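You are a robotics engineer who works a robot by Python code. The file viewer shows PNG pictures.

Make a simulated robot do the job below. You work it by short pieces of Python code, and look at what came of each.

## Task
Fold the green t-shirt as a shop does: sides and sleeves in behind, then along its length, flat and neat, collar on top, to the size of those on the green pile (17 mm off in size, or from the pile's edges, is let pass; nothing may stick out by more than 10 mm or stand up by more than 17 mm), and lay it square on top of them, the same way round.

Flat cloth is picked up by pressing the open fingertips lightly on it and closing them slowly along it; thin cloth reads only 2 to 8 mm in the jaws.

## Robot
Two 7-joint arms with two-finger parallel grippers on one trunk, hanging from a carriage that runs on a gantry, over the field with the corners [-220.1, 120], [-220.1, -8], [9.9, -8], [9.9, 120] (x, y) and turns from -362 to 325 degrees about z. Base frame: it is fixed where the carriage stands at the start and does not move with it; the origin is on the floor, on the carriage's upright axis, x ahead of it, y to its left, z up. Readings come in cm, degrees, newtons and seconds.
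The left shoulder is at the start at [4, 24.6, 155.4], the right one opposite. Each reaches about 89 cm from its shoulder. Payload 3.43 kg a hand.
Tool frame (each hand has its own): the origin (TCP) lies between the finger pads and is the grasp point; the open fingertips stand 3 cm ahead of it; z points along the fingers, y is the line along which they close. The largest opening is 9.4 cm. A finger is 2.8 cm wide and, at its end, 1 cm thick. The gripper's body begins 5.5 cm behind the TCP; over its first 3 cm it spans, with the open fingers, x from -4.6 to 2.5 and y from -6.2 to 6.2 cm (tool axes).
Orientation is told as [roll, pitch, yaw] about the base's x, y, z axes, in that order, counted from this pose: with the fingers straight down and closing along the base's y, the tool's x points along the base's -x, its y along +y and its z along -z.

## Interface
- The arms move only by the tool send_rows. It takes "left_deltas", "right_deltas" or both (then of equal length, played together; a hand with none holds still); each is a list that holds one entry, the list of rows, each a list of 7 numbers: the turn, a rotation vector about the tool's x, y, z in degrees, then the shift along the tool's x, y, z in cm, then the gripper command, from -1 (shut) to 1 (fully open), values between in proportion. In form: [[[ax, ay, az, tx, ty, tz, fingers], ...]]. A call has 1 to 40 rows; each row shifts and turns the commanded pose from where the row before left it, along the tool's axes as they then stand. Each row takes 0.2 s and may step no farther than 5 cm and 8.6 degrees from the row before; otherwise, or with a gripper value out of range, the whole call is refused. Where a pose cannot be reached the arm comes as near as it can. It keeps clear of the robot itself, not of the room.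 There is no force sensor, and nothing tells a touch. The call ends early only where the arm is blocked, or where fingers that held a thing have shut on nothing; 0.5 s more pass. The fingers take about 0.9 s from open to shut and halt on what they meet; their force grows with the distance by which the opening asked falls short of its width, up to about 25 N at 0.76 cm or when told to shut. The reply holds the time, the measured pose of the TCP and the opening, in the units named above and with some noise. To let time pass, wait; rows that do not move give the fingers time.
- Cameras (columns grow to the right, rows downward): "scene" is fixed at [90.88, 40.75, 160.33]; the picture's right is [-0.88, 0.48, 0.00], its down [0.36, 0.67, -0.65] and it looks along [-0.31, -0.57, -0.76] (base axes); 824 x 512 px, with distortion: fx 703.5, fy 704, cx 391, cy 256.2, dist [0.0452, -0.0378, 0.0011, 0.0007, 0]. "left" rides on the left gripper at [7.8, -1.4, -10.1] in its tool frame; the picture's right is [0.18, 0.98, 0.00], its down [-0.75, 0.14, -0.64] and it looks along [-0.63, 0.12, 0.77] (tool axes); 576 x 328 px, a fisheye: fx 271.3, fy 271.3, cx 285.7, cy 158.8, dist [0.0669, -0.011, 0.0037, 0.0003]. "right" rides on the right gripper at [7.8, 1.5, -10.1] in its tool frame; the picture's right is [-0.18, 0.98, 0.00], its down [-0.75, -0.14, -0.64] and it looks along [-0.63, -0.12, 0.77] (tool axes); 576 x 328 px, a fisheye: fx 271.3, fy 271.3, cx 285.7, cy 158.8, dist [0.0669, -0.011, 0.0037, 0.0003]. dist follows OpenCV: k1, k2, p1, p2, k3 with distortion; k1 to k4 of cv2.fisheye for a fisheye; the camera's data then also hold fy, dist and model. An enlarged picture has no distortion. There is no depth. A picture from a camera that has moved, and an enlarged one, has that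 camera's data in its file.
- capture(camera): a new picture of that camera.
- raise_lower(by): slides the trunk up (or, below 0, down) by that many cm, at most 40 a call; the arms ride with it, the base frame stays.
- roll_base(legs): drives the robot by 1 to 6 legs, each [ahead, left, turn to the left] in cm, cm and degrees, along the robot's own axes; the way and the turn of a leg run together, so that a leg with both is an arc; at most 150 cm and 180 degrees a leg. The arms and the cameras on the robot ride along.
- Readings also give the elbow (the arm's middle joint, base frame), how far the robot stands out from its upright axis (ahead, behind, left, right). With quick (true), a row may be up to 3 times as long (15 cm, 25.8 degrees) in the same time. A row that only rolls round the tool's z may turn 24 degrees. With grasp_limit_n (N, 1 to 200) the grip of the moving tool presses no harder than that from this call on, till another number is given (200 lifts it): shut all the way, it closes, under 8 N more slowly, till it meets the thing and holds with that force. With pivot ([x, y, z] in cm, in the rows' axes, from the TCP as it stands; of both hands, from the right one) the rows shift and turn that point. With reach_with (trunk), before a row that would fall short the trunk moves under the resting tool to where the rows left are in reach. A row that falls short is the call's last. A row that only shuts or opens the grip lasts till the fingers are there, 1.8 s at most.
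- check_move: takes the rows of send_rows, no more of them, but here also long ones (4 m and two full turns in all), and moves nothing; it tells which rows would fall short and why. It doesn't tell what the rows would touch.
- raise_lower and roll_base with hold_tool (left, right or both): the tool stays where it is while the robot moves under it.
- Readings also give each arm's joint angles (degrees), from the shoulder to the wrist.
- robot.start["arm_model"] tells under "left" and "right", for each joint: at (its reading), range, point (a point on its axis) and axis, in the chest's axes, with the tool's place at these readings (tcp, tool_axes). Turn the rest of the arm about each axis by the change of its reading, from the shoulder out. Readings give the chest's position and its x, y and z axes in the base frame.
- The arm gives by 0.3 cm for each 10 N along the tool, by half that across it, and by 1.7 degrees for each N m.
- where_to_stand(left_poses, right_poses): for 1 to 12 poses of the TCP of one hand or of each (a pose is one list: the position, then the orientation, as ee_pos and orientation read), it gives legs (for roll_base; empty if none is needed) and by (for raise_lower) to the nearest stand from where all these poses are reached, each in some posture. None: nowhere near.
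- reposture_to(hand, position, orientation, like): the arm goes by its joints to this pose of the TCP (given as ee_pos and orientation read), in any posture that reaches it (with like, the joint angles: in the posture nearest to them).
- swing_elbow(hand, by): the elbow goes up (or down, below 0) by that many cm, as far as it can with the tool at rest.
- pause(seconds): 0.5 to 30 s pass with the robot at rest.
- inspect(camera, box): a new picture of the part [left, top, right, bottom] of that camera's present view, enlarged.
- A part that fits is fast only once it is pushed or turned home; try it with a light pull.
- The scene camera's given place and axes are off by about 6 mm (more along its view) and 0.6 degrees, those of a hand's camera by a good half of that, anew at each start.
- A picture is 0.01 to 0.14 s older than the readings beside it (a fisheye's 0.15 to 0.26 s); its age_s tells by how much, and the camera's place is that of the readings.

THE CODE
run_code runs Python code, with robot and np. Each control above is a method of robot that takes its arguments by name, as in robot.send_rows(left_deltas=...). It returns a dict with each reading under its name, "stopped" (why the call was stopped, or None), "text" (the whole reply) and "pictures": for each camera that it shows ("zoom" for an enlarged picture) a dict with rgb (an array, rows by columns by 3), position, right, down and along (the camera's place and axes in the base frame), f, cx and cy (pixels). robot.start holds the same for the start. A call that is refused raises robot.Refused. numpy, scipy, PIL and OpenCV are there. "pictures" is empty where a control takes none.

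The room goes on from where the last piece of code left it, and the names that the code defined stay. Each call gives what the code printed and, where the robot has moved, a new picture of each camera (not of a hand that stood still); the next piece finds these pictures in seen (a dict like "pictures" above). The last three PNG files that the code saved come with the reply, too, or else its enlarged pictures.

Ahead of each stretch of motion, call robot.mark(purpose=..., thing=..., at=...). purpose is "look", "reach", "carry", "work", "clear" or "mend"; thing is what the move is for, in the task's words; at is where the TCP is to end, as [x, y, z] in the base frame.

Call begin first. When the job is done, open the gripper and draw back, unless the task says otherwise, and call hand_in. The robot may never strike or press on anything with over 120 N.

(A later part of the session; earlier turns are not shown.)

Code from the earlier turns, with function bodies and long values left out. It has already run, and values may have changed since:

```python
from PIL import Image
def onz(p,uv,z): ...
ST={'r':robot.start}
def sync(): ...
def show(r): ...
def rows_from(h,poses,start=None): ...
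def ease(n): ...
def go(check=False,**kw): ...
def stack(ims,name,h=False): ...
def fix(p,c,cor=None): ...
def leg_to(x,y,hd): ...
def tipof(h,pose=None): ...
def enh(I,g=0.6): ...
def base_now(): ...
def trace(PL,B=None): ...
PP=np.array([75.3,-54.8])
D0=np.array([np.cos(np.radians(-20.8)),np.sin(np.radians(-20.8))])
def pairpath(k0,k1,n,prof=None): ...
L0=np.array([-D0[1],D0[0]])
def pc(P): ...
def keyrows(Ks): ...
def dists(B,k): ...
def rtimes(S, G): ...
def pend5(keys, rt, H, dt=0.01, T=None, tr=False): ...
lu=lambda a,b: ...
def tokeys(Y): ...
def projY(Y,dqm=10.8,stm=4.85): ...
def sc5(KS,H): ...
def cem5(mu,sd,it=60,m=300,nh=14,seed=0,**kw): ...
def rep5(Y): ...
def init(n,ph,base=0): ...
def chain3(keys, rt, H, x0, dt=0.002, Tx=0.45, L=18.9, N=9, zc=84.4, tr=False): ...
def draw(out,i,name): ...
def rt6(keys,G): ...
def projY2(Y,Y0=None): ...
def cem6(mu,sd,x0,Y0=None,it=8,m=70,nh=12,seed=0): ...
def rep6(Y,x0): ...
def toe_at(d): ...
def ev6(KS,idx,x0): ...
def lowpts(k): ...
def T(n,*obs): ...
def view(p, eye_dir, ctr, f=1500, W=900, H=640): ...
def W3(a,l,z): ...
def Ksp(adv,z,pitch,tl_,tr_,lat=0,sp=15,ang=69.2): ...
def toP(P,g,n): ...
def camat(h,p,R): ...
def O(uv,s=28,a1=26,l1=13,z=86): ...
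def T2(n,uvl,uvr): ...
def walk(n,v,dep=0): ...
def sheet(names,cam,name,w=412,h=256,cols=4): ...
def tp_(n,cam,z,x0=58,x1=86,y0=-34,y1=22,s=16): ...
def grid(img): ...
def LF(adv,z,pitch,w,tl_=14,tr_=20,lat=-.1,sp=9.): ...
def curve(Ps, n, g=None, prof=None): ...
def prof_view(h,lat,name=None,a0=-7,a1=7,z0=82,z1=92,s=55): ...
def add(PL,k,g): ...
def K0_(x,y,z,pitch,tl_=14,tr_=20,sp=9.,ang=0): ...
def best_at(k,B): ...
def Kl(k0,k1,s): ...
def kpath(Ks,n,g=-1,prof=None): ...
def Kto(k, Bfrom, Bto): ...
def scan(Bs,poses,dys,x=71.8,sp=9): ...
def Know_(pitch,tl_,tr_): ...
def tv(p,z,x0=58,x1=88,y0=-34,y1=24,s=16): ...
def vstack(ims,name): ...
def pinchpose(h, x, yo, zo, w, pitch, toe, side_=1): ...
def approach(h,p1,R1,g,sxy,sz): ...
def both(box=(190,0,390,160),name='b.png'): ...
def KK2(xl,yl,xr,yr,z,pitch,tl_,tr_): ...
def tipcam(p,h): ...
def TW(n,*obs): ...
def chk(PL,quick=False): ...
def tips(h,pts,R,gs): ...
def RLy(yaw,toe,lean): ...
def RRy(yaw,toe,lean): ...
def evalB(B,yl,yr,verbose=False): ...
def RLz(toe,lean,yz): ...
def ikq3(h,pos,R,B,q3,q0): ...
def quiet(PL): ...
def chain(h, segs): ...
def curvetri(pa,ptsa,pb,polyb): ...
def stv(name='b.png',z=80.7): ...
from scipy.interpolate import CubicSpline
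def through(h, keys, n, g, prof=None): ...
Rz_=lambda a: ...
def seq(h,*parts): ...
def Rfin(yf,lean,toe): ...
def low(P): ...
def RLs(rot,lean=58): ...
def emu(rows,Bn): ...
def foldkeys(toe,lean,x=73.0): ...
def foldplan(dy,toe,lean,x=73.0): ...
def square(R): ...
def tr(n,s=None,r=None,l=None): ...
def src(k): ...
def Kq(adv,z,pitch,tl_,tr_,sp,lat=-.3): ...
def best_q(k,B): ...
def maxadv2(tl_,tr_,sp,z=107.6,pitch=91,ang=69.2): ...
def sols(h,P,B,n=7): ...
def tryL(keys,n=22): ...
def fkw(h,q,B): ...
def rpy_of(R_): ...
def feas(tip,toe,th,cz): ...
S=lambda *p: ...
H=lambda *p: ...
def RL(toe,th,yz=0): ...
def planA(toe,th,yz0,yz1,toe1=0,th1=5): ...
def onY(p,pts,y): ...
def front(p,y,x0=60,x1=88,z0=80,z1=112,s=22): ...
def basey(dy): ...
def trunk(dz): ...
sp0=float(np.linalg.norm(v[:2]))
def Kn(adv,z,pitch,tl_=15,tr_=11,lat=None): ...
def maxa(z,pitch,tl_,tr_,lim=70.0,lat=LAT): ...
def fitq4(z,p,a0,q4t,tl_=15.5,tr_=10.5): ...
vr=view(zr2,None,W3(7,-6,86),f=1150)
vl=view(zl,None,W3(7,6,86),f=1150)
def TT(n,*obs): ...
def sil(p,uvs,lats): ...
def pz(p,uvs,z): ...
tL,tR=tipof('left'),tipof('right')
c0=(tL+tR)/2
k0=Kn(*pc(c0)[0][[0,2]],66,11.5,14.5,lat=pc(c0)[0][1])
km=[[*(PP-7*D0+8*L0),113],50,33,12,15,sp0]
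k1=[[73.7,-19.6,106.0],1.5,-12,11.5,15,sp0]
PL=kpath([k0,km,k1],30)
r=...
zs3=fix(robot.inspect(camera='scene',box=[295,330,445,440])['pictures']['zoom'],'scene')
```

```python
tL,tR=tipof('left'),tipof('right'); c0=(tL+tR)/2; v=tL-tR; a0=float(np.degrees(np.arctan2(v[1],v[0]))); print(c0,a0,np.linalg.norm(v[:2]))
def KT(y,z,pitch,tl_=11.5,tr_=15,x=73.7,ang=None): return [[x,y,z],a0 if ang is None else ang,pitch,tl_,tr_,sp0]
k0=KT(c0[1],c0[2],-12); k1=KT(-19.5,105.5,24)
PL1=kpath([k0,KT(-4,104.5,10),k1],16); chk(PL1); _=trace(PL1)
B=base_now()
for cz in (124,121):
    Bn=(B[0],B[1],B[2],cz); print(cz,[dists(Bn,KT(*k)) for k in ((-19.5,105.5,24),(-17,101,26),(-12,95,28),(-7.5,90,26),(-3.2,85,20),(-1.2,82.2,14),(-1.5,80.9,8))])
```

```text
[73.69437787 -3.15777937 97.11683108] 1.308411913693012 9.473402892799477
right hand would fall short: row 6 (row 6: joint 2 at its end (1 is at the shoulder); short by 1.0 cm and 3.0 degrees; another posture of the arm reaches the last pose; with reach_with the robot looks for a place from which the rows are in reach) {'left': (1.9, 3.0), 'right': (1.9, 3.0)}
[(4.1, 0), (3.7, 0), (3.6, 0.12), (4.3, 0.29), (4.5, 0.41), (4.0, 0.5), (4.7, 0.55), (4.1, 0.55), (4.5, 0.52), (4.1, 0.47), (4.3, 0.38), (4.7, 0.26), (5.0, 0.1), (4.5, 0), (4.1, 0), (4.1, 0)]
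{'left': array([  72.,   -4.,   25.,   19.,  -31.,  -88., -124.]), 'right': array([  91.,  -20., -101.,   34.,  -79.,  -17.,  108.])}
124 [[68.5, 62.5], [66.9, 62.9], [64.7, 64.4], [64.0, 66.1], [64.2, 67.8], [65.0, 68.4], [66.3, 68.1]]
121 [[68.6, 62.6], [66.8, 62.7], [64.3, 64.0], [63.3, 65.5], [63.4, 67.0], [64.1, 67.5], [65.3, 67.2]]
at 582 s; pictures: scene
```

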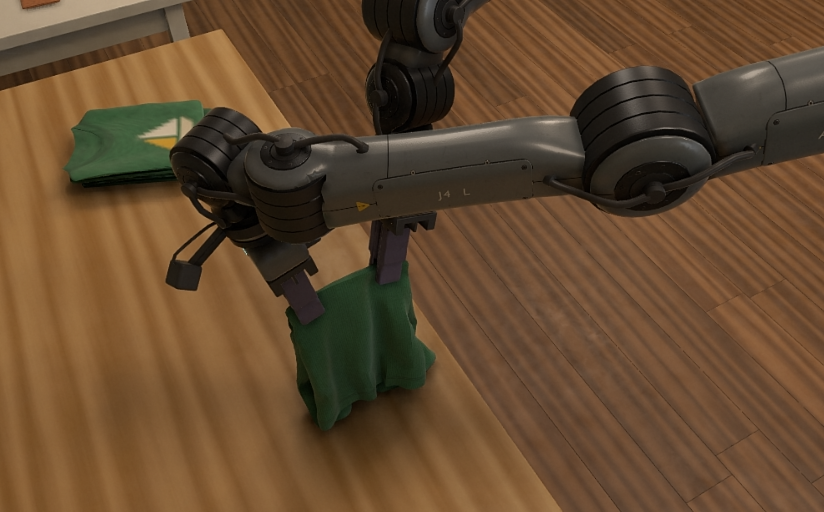

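```python
k1=KT(-23,105.5,27)
PL1=kpath([k0,KT(-10,105,6),k1],16); ok1=chk(PL1)
wpT=np.array([(-23,105.5,27),(-20.2,101,27),(-15.5,95,23),(-11.2,90,15),(-7.5,85,6.5),(-5.6,82.4,2)]); tT=np.array([0,4,8,11.5,15.5,20]); csT=CubicSpline(tT,wpT,bc_type=((1,np.zeros(3)),(1,np.zeros(3))))
KTs=[KT(*k) for k in csT(np.arange(21))]; PL2=keyrows(KTs[1:])
for cz in (134.4,126,122):
    Bn=(B[0],B[1],B[2],cz)
    E={h:PL1[h][:-1]+emu(keyrows(KTs[::2])[h],Bn) for h in PL1}
    print(cz,robot.check_move(**{h+'_deltas':[rows_from(h,E[h])] for h in E})['text'][:260])
```

```text
left hand would fall short: row 16 (row 16: the arm is stretched; short by 0.6 cm and 1.0 degrees; the last pose is in reach with the trunk moved by -5.0 cm; with reach_with the robot looks for a place from which the rows are in reach) {'left': (1.6, 3.0), 'right': (1.6, 3.0)}
134.4 left hand would fall short: row 16, 24, 25 (row 16: the arm is stretched; short by 0.6 cm and 1.0 degrees; the last pose is in reach with the trunk moved by -5.0 cm; with reach_with the robot looks for a place from which the rows are in reach)
right hand would
126 every row is in reach
122 every row is in reach
at 582 s; pictures: scene
```

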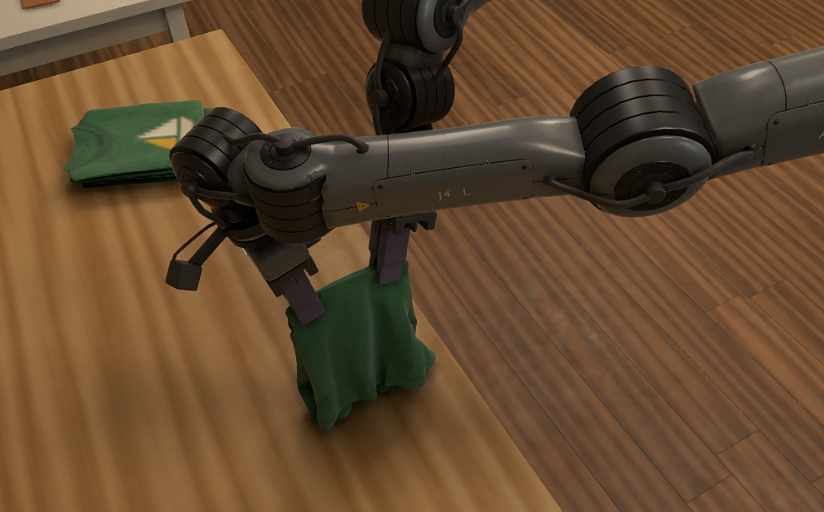

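```python
k1=KT(-22,105.5,27)
PL1=kpath([k0,KT(-10,105,6),k1],16)
if chk(PL1):
    r=go(**PL1)
    if not r['stopped']:
        r=robot.raise_lower(by=-10,hold_tool='both'); show(r); sync()
        wpT=np.array([(-22,105.5,27),(-19.5,101,27),(-15.0,95,23),(-10.8,90,15),(-7.2,85,6.5),(-5.3,82.4,2)]); csT=CubicSpline(tT,wpT,bc_type=((1,np.zeros(3)),(1,np.zeros(3))))
        KTs=[KT(*k) for k in csT(np.arange(21))]; PL2=keyrows(KTs[1:])
        if not r['stopped'] and chk(PL2):
            r=go(**PL2)
            zs3=fix(robot.inspect(camera='scene',box=[200,200,460,420])['pictures']['zoom'],'scene'); enh(Image.fromarray(zs3['rgb']),0.45).resize((1236,767),Image.BICUBIC).save('b.png')
            za,zb=both((170,0,410,200),'a.png')
```

```text
every row is in reach {'left': (1.5, 3.0), 'right': (1.5, 3.0)}
t 585.5 stopped None chest [9.86, 8.86, 134.45] base [9.59, 8.82, -31.0]
  left [79.02, -20.6, 108.1] [27.4, -10.1, 176.0] w 0.81 q [75.0, -5.9, 26.6, 13.5, -15.0, -83.3, -138.1]
  right [68.09, -20.83, 108.12] [-28.0, -13.3, 8.5] w 0.63 q [89.9, -17.7, -97.7, 34.0, -79.5, -23.9, 104.9]
  err left [-0.01 -0.06 -0.02]
  err right [-0.04 -0.02  0.04]
t 587.8 stopped None chest [9.87, 8.86, 124.68] base [9.59, 8.82, -31.0]
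  left [79.04, -20.61, 108.21] [27.4, -10.0, 176.0] w 0.81 q [78.6, -8.3, 29.8, 23.2, -21.9, -95.6, -128.6]
  right [68.11, -20.8, 108.11] [-27.9, -13.3, 8.5] w 0.63 q [103.4, -19.2, -106.2, 36.1, -83.7, -6.3, 108.5]
every row is in reach {'left': (1.9, 2.4), 'right': (1.9, 2.4)}
t 593.0 stopped None chest [9.89, 8.84, 124.45] base [9.59, 8.82, -31.0]
  left [78.92, -5.08, 85.3] [2.1, -11.5, -178.9] w 0.81 q [57.1, 1.2, 12.8, 29.6, -29.9, -96.6, -124.9]
  right [68.22, -5.37, 85.4] [-2.3, -15.2, 1.5] w 0.63 q [59.4, -23.3, -46.4, 29.4, -52.9, -60.9, 67.4]
  err left [-0.14 -0.01 -0.04]
  err right [ 0.06 -0.04  0.1 ]
at 593 s; pictures: scene, right, left, b.png, a.png
```

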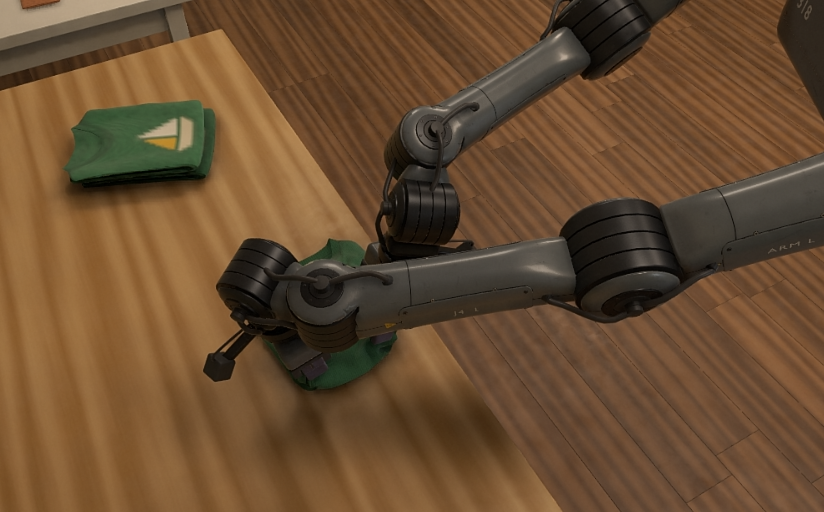

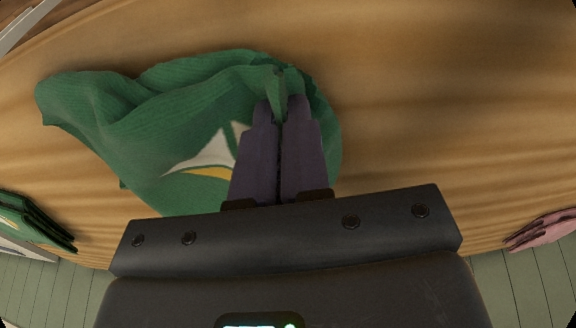

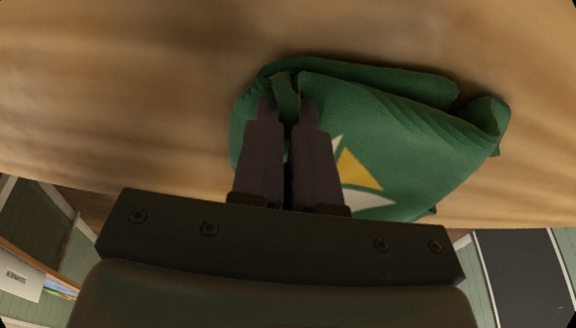

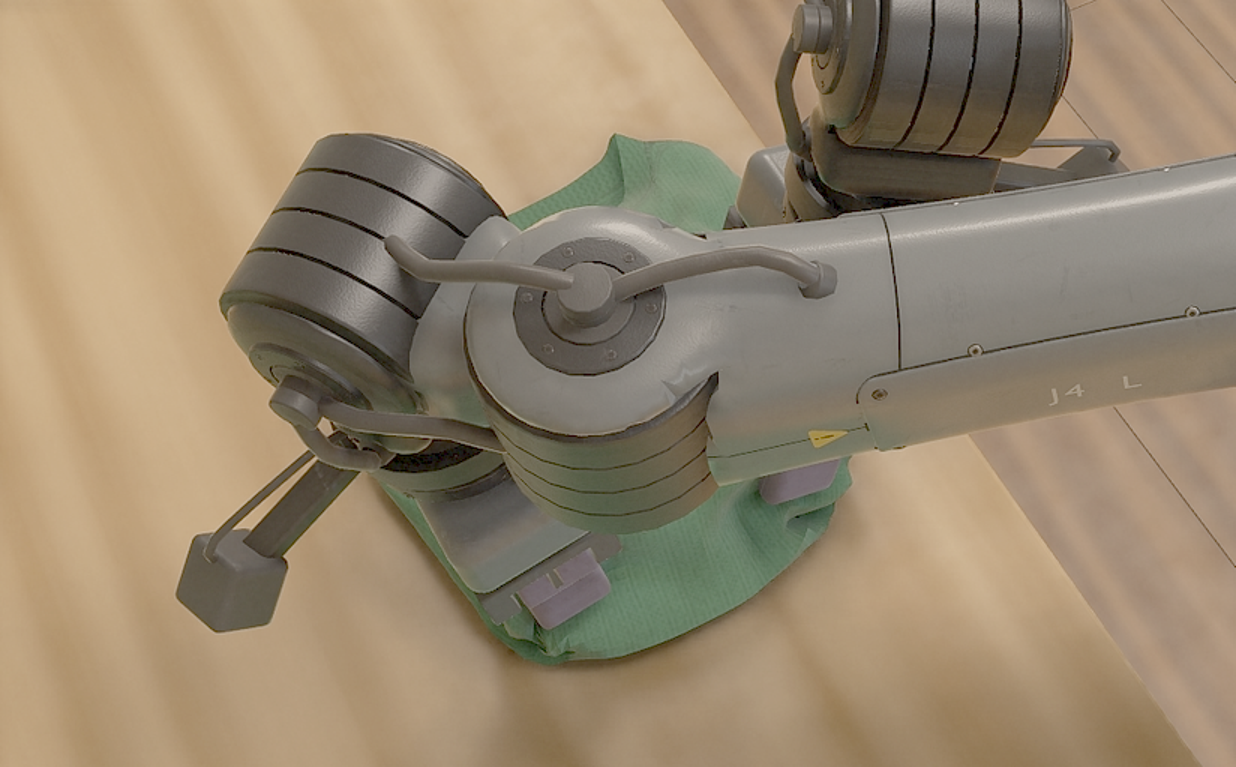

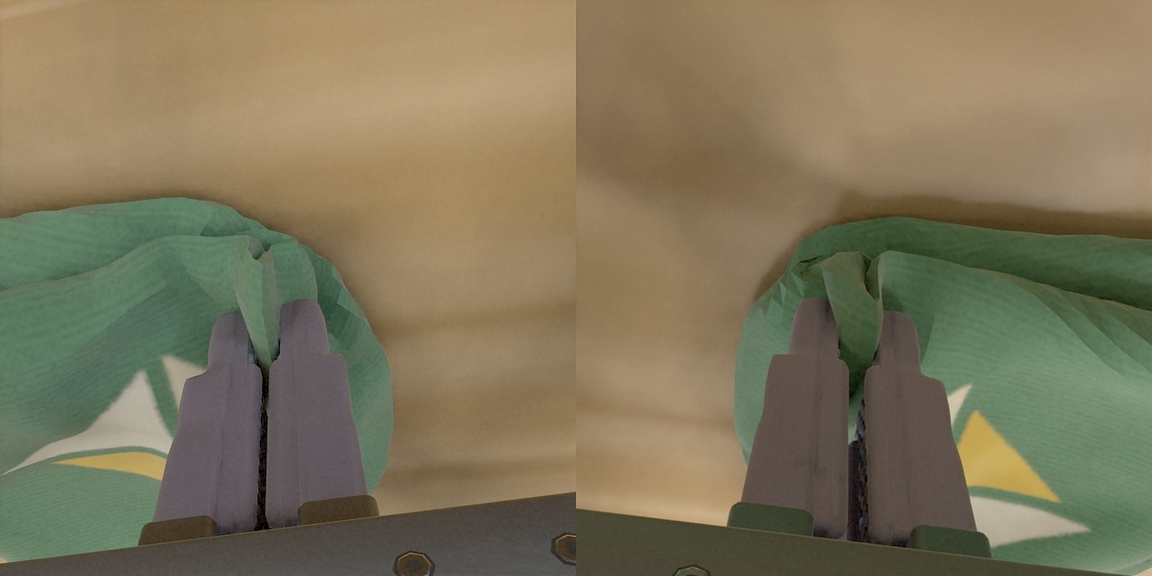

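```python
B=base_now(); r=robot.roll_base(legs=[leg_to(9.88,B[1]+7.5,-31)]); ST['r']=r; sync(); print(r['stopped'],base_now(),tipof('left').round(1),tipof('right').round(1))
za,zb=both((170,0,410,200),'a.png')
pr_=fix(robot.capture(camera='right')['pictures']['right'],'right'); pl=fix(robot.capture(camera='left')['pictures']['left'],'left')
stack([tv(pr_,81.7,60,86,-24,8,22),tv(pl,81.7,60,86,-24,8,22)],'b.png',True)
```

```text
None (9.88, 16.47, -30.9, 124.44) [78.3  2.5 82.3] [69.   2.2 82.5]
at 594 s; pictures: scene, right, left, a.png, b.png
```

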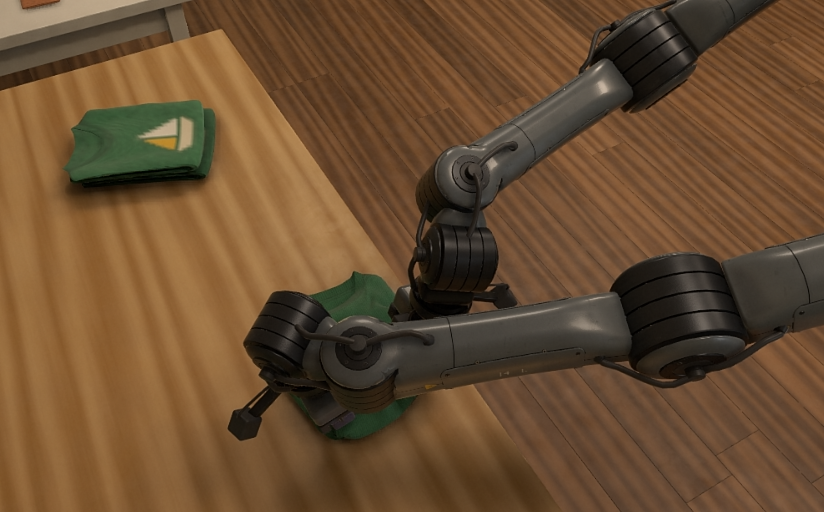

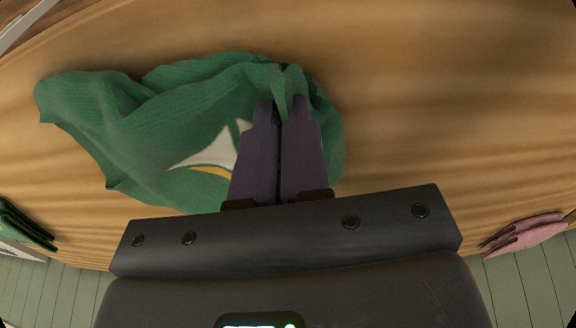

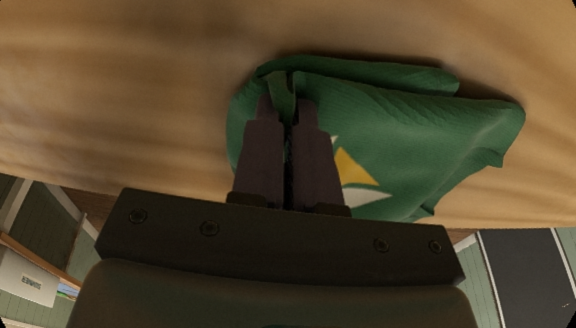

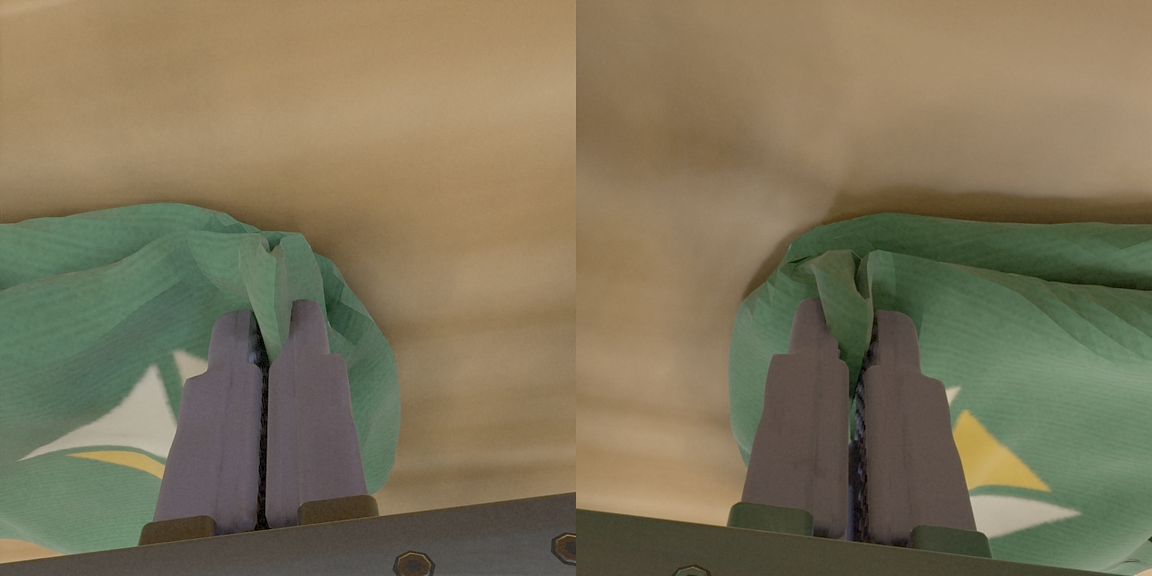

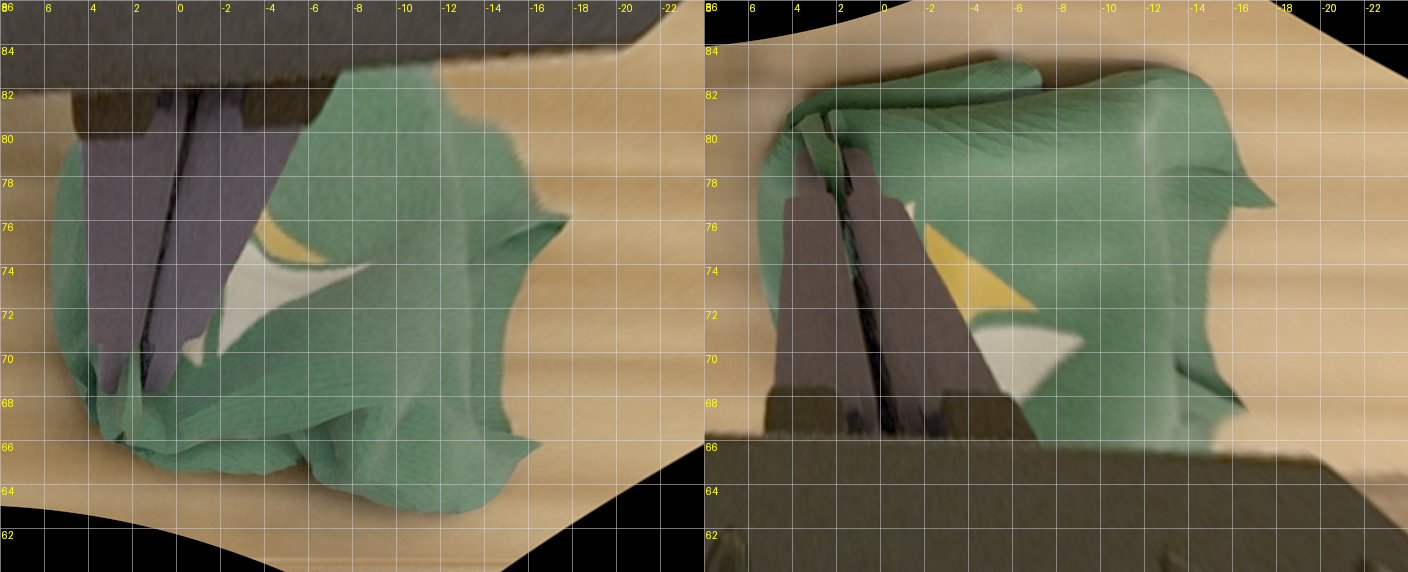

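```python
zr2=fix(robot.inspect(camera='right',box=[25,30,245,220])['pictures']['zoom'],'right'); zl=fix(robot.inspect(camera='left',box=[330,40,545,230])['pictures']['zoom'],'left')
vr=view(zr2,None,[68,-9,82],f=1000); vl=view(zl,None,[79,-9,82],f=1000)
enh(Image.fromarray(vr['rgb']),.42).save('a.png'); enh(Image.fromarray(vl['rgb']),.42).save('b.png'); print(vr['position'],vl['position'])
zs3=fix(robot.inspect(camera='scene',box=[290,255,420,335])['pictures']['zoom'],'scene'); enh(Image.fromarray(zs3['rgb']),0.42).save('c.png')
```

```text
[57.72520792  3.8995625  93.53993887] [88.51221282  4.29813624 93.69100157]
at 594 s; pictures: a.png, b.png, c.png
```

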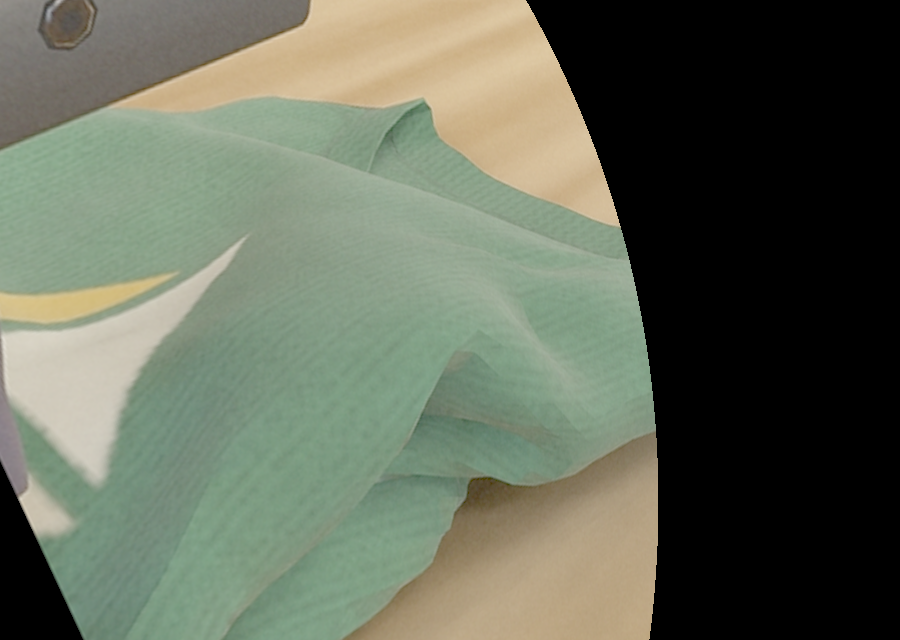

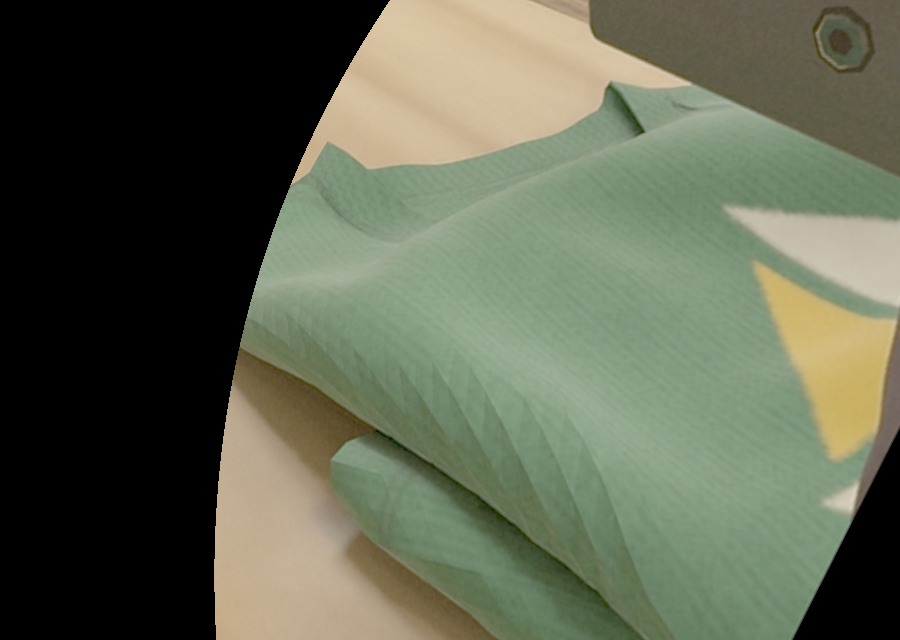

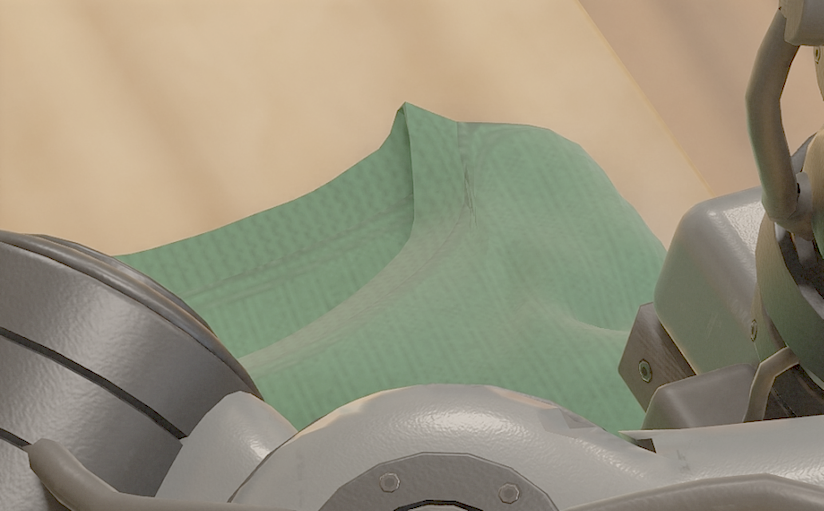

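```python
tL,tR=tipof('left'),tipof('right'); c0=(tL+tR)/2; v=tL-tR; a0=float(np.degrees(np.arctan2(v[1],v[0]))); print(c0,a0,np.linalg.norm(v[:2]))
B=base_now()
def lay(pitch0,z0,y0,y1,z1,pitch1=-12):
    return [KT(y0+(y1-y0)*s,z0+(z1-z0)*(s**1.4),pitch0+(pitch1-pitch0)*s) for s in ease(12)]
for up in (13,15,17):
    cz=B[3]+up; Bn=(B[0],B[1],B[2],cz)
    ka=KT(c0[1],c0[2]+up,2); kb=KT(c0[1]+1.5,104.3,-2)
    P1=pairpath(ka,kb,8); P2=keyrows(lay(-2,104.3,c0[1]+1.5,-2.6,cz-39))
    E={h:emu(P1[h]+P2[h],Bn) for h in P1}
    print(up,cz-39,robot.check_move(**{h+'_deltas':[rows_from(h,E[h])] for h in E})['text'][:200])
```

```text
[73.64874176  2.36163579 82.39344006] 1.6272178000268351 9.304778256403868
13 98.44 left hand would fall short: row 16, 17, 18, 19 (row 16: the arm is stretched; short by 0.7 cm and 1.0 degrees; no clear posture reaches the last pose from here; it does with the tool turned by [-20.0,
15 100.44 left hand would fall short: row 16, 17, 18, 19 (row 16: the arm is stretched; short by 0.9 cm and 1.0 degrees; no clear posture reaches the last pose from here; it does with the tool turned by [-20.0,
17 102.44 left hand would fall short: row 15, 16, 17, 18, 19 (row 15: the arm is stretched; short by 0.4 cm and 0.0 degrees; no clear posture reaches the last pose from here; it does with the tool turned by [-2
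at 594 s; pictures: scene
```

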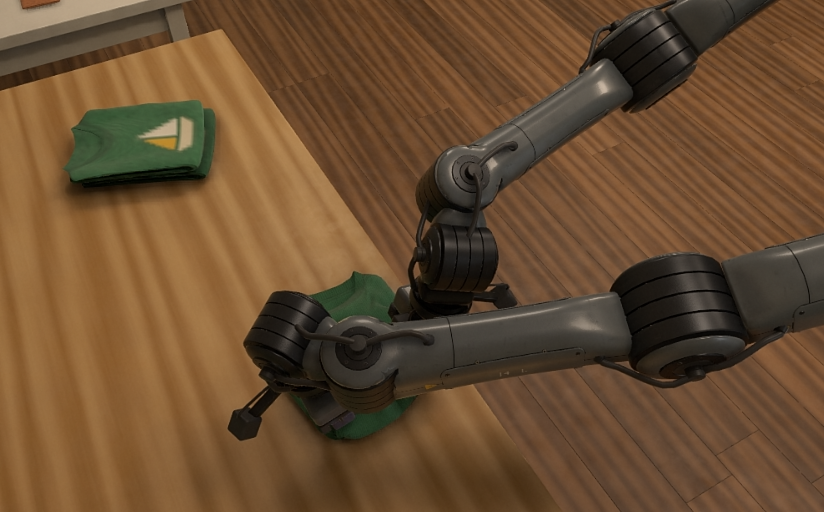

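```python
r=trunk(19.3)
ka=KT(c0[1],c0[2]+19.3,2); kb=KT(B[1]-11.3,106,-12)
PL=pairpath(ka,kb,10)
if not r['stopped'] and chk(PL):
    r=go(**PL)
    zs3=fix(robot.inspect(camera='scene',box=[260,230,520,500])['pictures']['zoom'],'scene'); enh(Image.fromarray(zs3['rgb']),0.45).resize((1236,767),Image.BICUBIC).save('b.png')
    za,zb=both((170,0,410,200),'a.png'); front(fix(robot.capture(camera='scene')['pictures']['scene'],'scene'),6.5).save('c.png')
```

```text
trunk None (9.86, 16.46, -30.9, 143.73) [ 78.3   2.5 101.5] [ 68.9   2.2 101.7]
every row is in reach {'left': (0.6, 1.8), 'right': (0.6, 1.8)}
t 600.2 stopped None chest [9.88, 16.44, 143.74] base [9.92, 16.63, -30.9]
  left [79.1, 4.65, 109.03] [-12.4, -11.0, -175.8] w 0.81 q [61.8, 1.6, 4.5, 27.6, -27.8, -107.2, -121.4]
  right [68.24, 4.37, 108.93] [12.1, -14.8, -1.6] w 0.63 q [60.2, -23.0, -33.4, 31.2, -63.1, -58.2, 71.4]
  err left [ 0.02 -0.06  0.15]
  err right [ 0.06 -0.04  0.1 ]
at 601 s; pictures: scene, right, left, b.png, a.png, c.png
```

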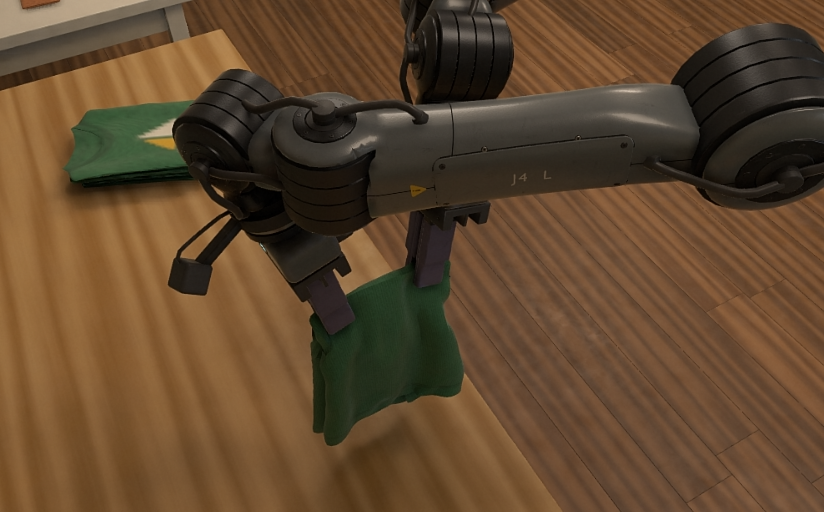

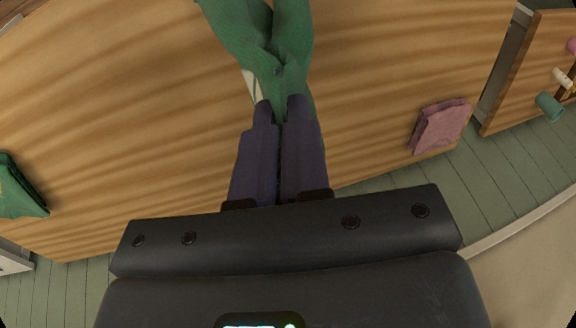

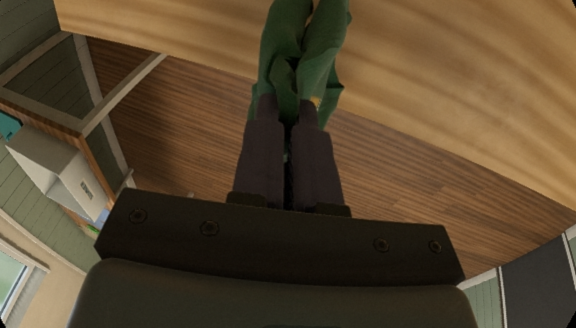

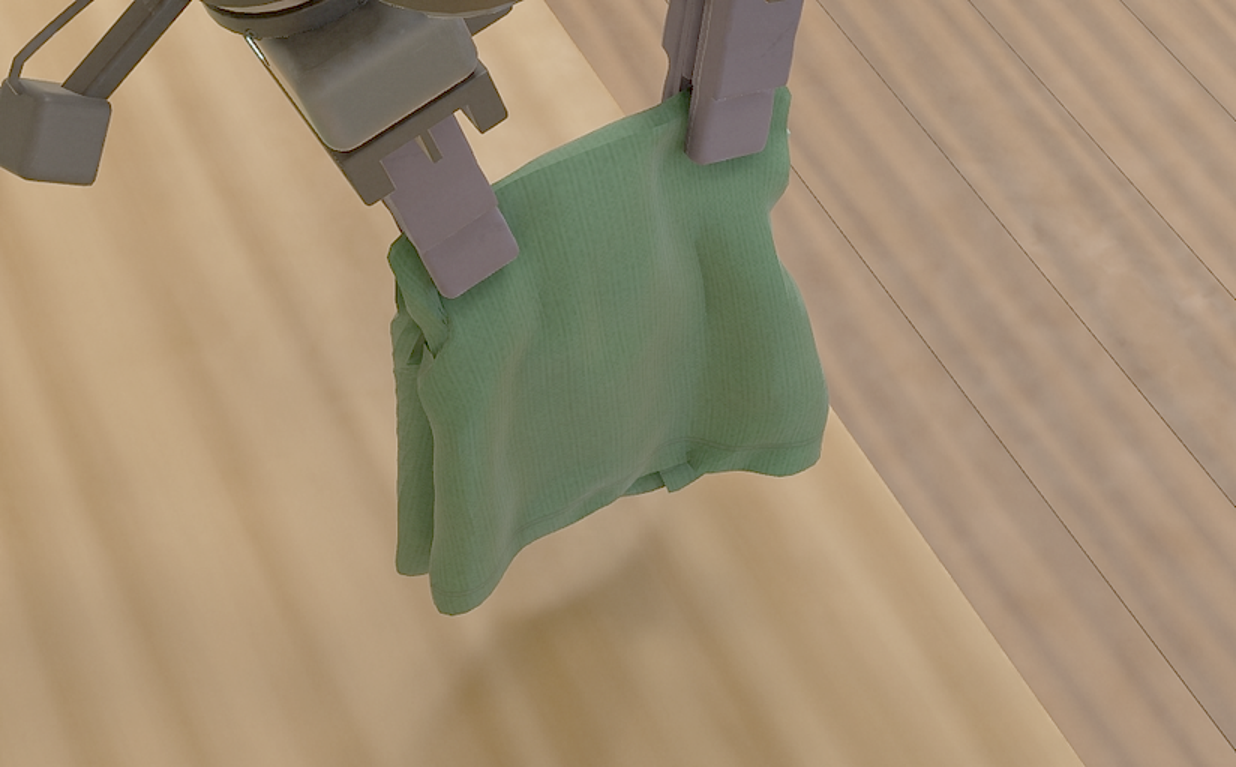

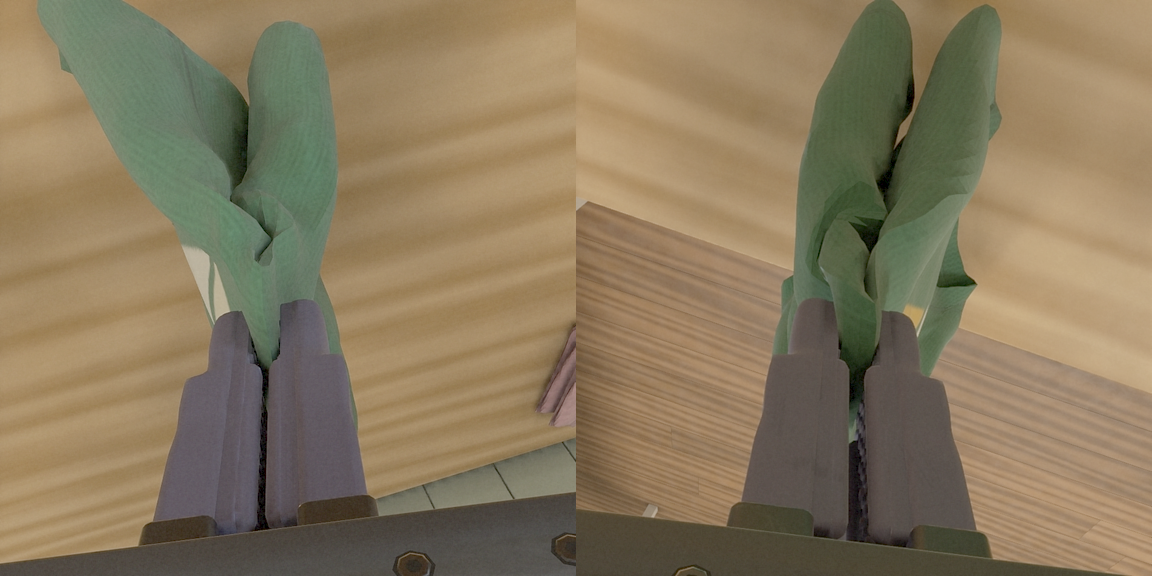

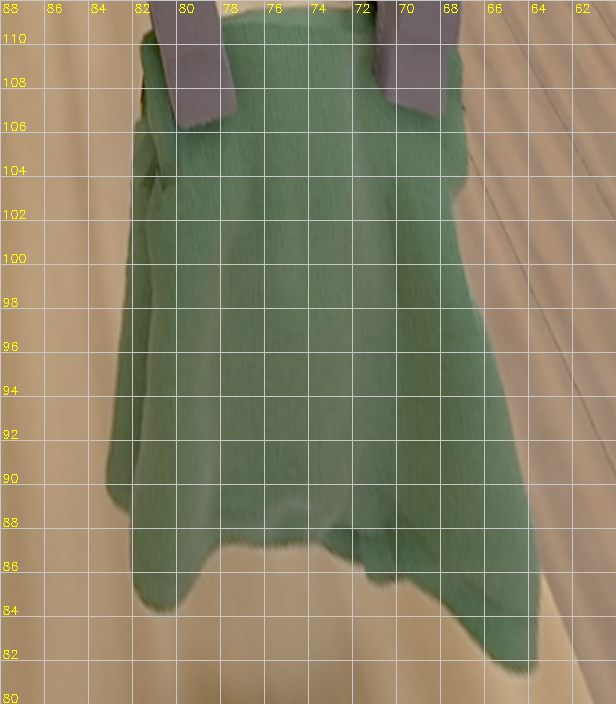

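```python
def basey(dy,hd=-30.8):
    B=base_now(); r=robot.roll_base(legs=[leg_to(9.88,B[1]+dy,hd)]); ST['r']=r; sync(); print('base',r['stopped'],base_now(),tipof('left').round(1),tipof('right').round(1)); return r
for f,a in ((trunk,-6.6),(basey,-5.5),(trunk,-4.4),(basey,-5)):
    r=f(a)
    if r['stopped']: break
zs3=fix(robot.inspect(camera='scene',box=[250,230,500,480])['pictures']['zoom'],'scene'); enh(Image.fromarray(zs3['rgb']),0.45).resize((1236,767),Image.BICUBIC).save('b.png')
za,zb=both((170,0,410,200),'a.png')
```

```text
trunk None (9.89, 16.46, -30.9, 137.18) [78.5  5.3 99.6] [69.   5.  99.6]
base None (9.95, 10.9, -30.7, 137.2) [78.5 -0.3 99.5] [69.1 -0.5 99.5]
trunk None (9.98, 10.9, -30.7, 132.87) [78.6 -0.3 95.2] [69.1 -0.5 95.2]
base None (9.78, 5.81, -31.2, 132.87) [78.3 -5.5 95.1] [68.9 -5.7 95.1]
at 609 s; pictures: scene, right, left, b.png, a.png
```

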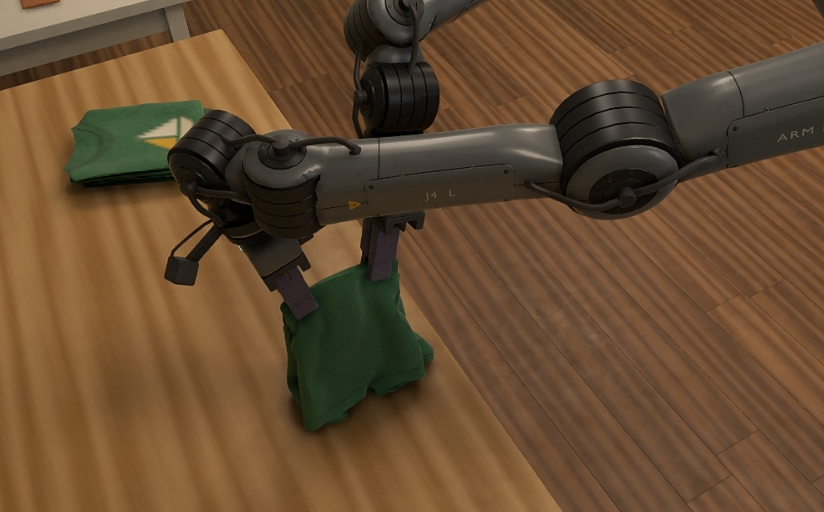

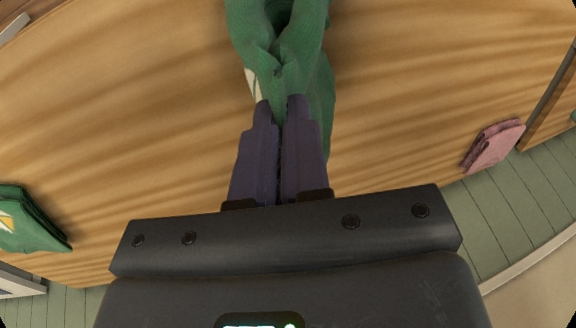

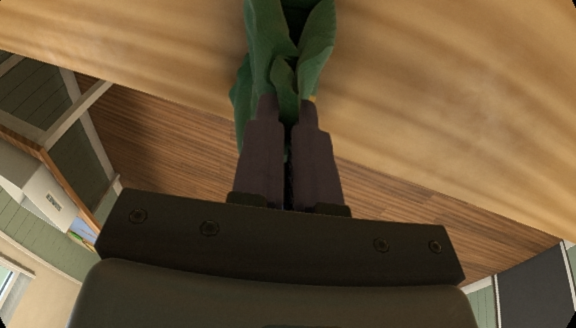

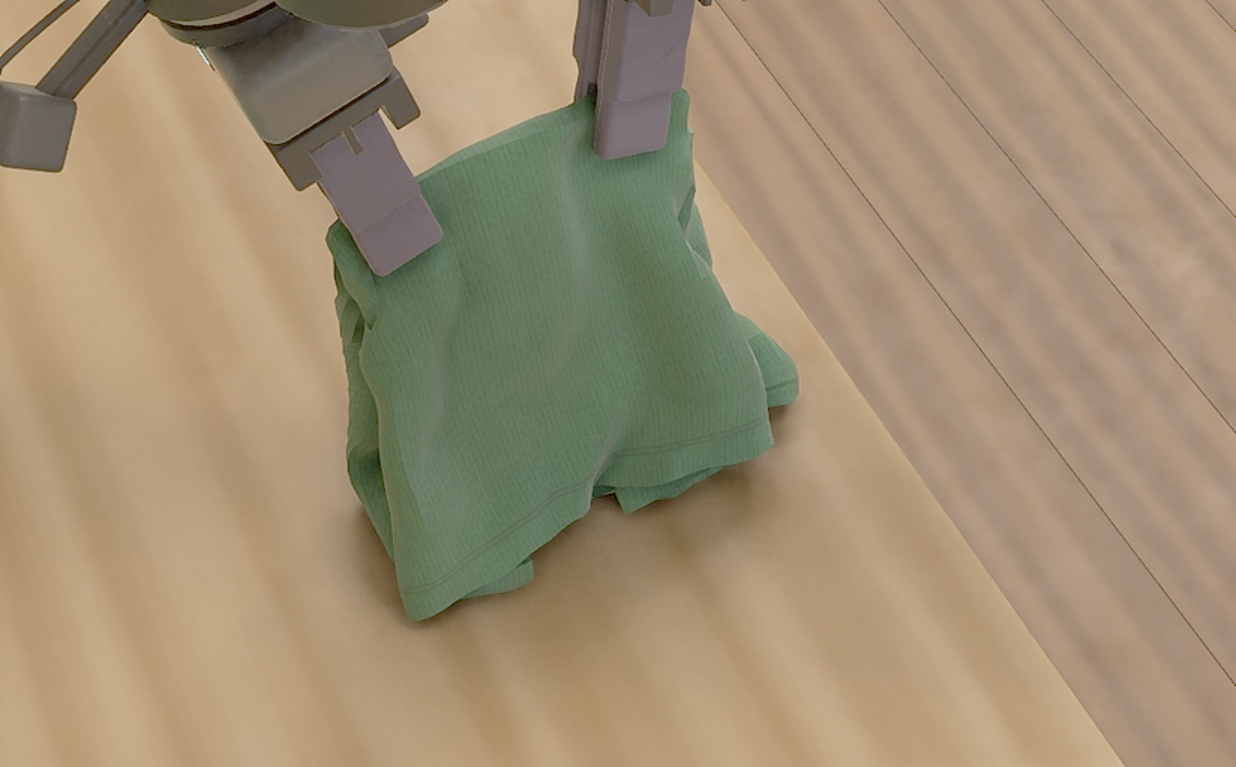

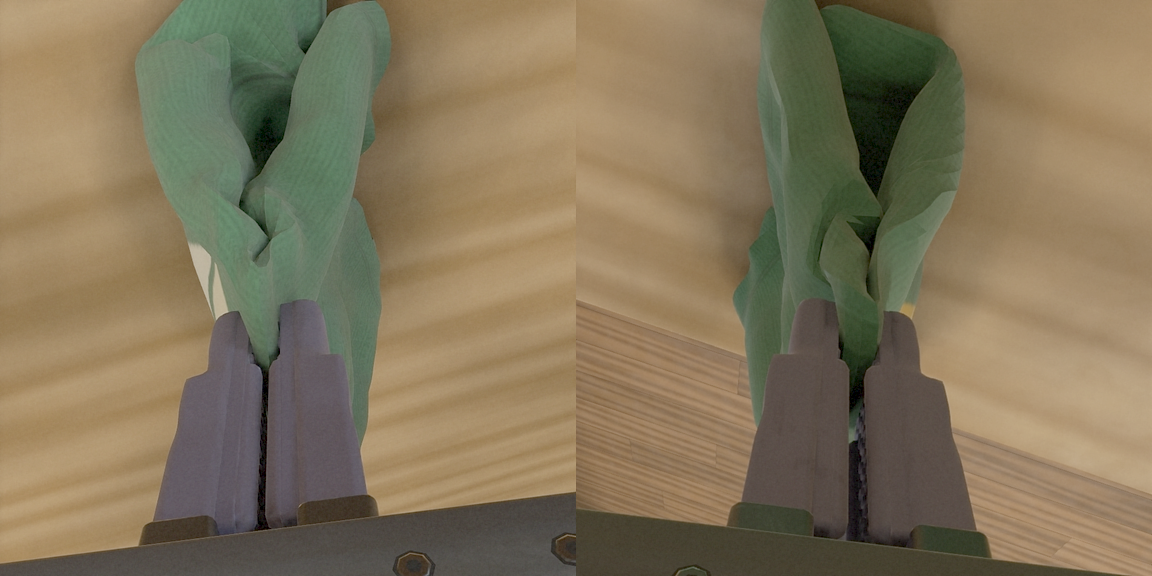

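```python
for f,a in ((trunk,-5.5),(basey,-6.5),(trunk,-6.0),(basey,-7.0)):
    r=f(a)
    if r['stopped']: break
zs3=fix(robot.inspect(camera='scene',box=[220,230,470,450])['pictures']['zoom'],'scene'); enh(Image.fromarray(zs3['rgb']),0.45).resize((1236,767),Image.BICUBIC).save('b.png')
za,zb=both((170,0,410,200),'a.png'); tv(zs3,82,60,86,-26,6,22).save('c.png')
```

```text
trunk None (9.82, 5.82, -31.2, 127.38) [78.4 -5.5 89.7] [68.9 -5.7 89.6]
base None (9.92, -0.66, -30.8, 127.38) [ 78.5 -11.4  89.6] [ 69.1 -11.7  89.5]
trunk None (9.96, -0.7, -30.8, 121.36) [ 78.6 -11.5  83.7] [ 69.2 -11.7  83.7]
base None (9.86, -7.62, -30.7, 121.35) [ 78.4 -18.5  83.6] [ 69.1 -18.7  83.6]
at 615 s; pictures: scene, right, left, b.png, a.png, c.png
```

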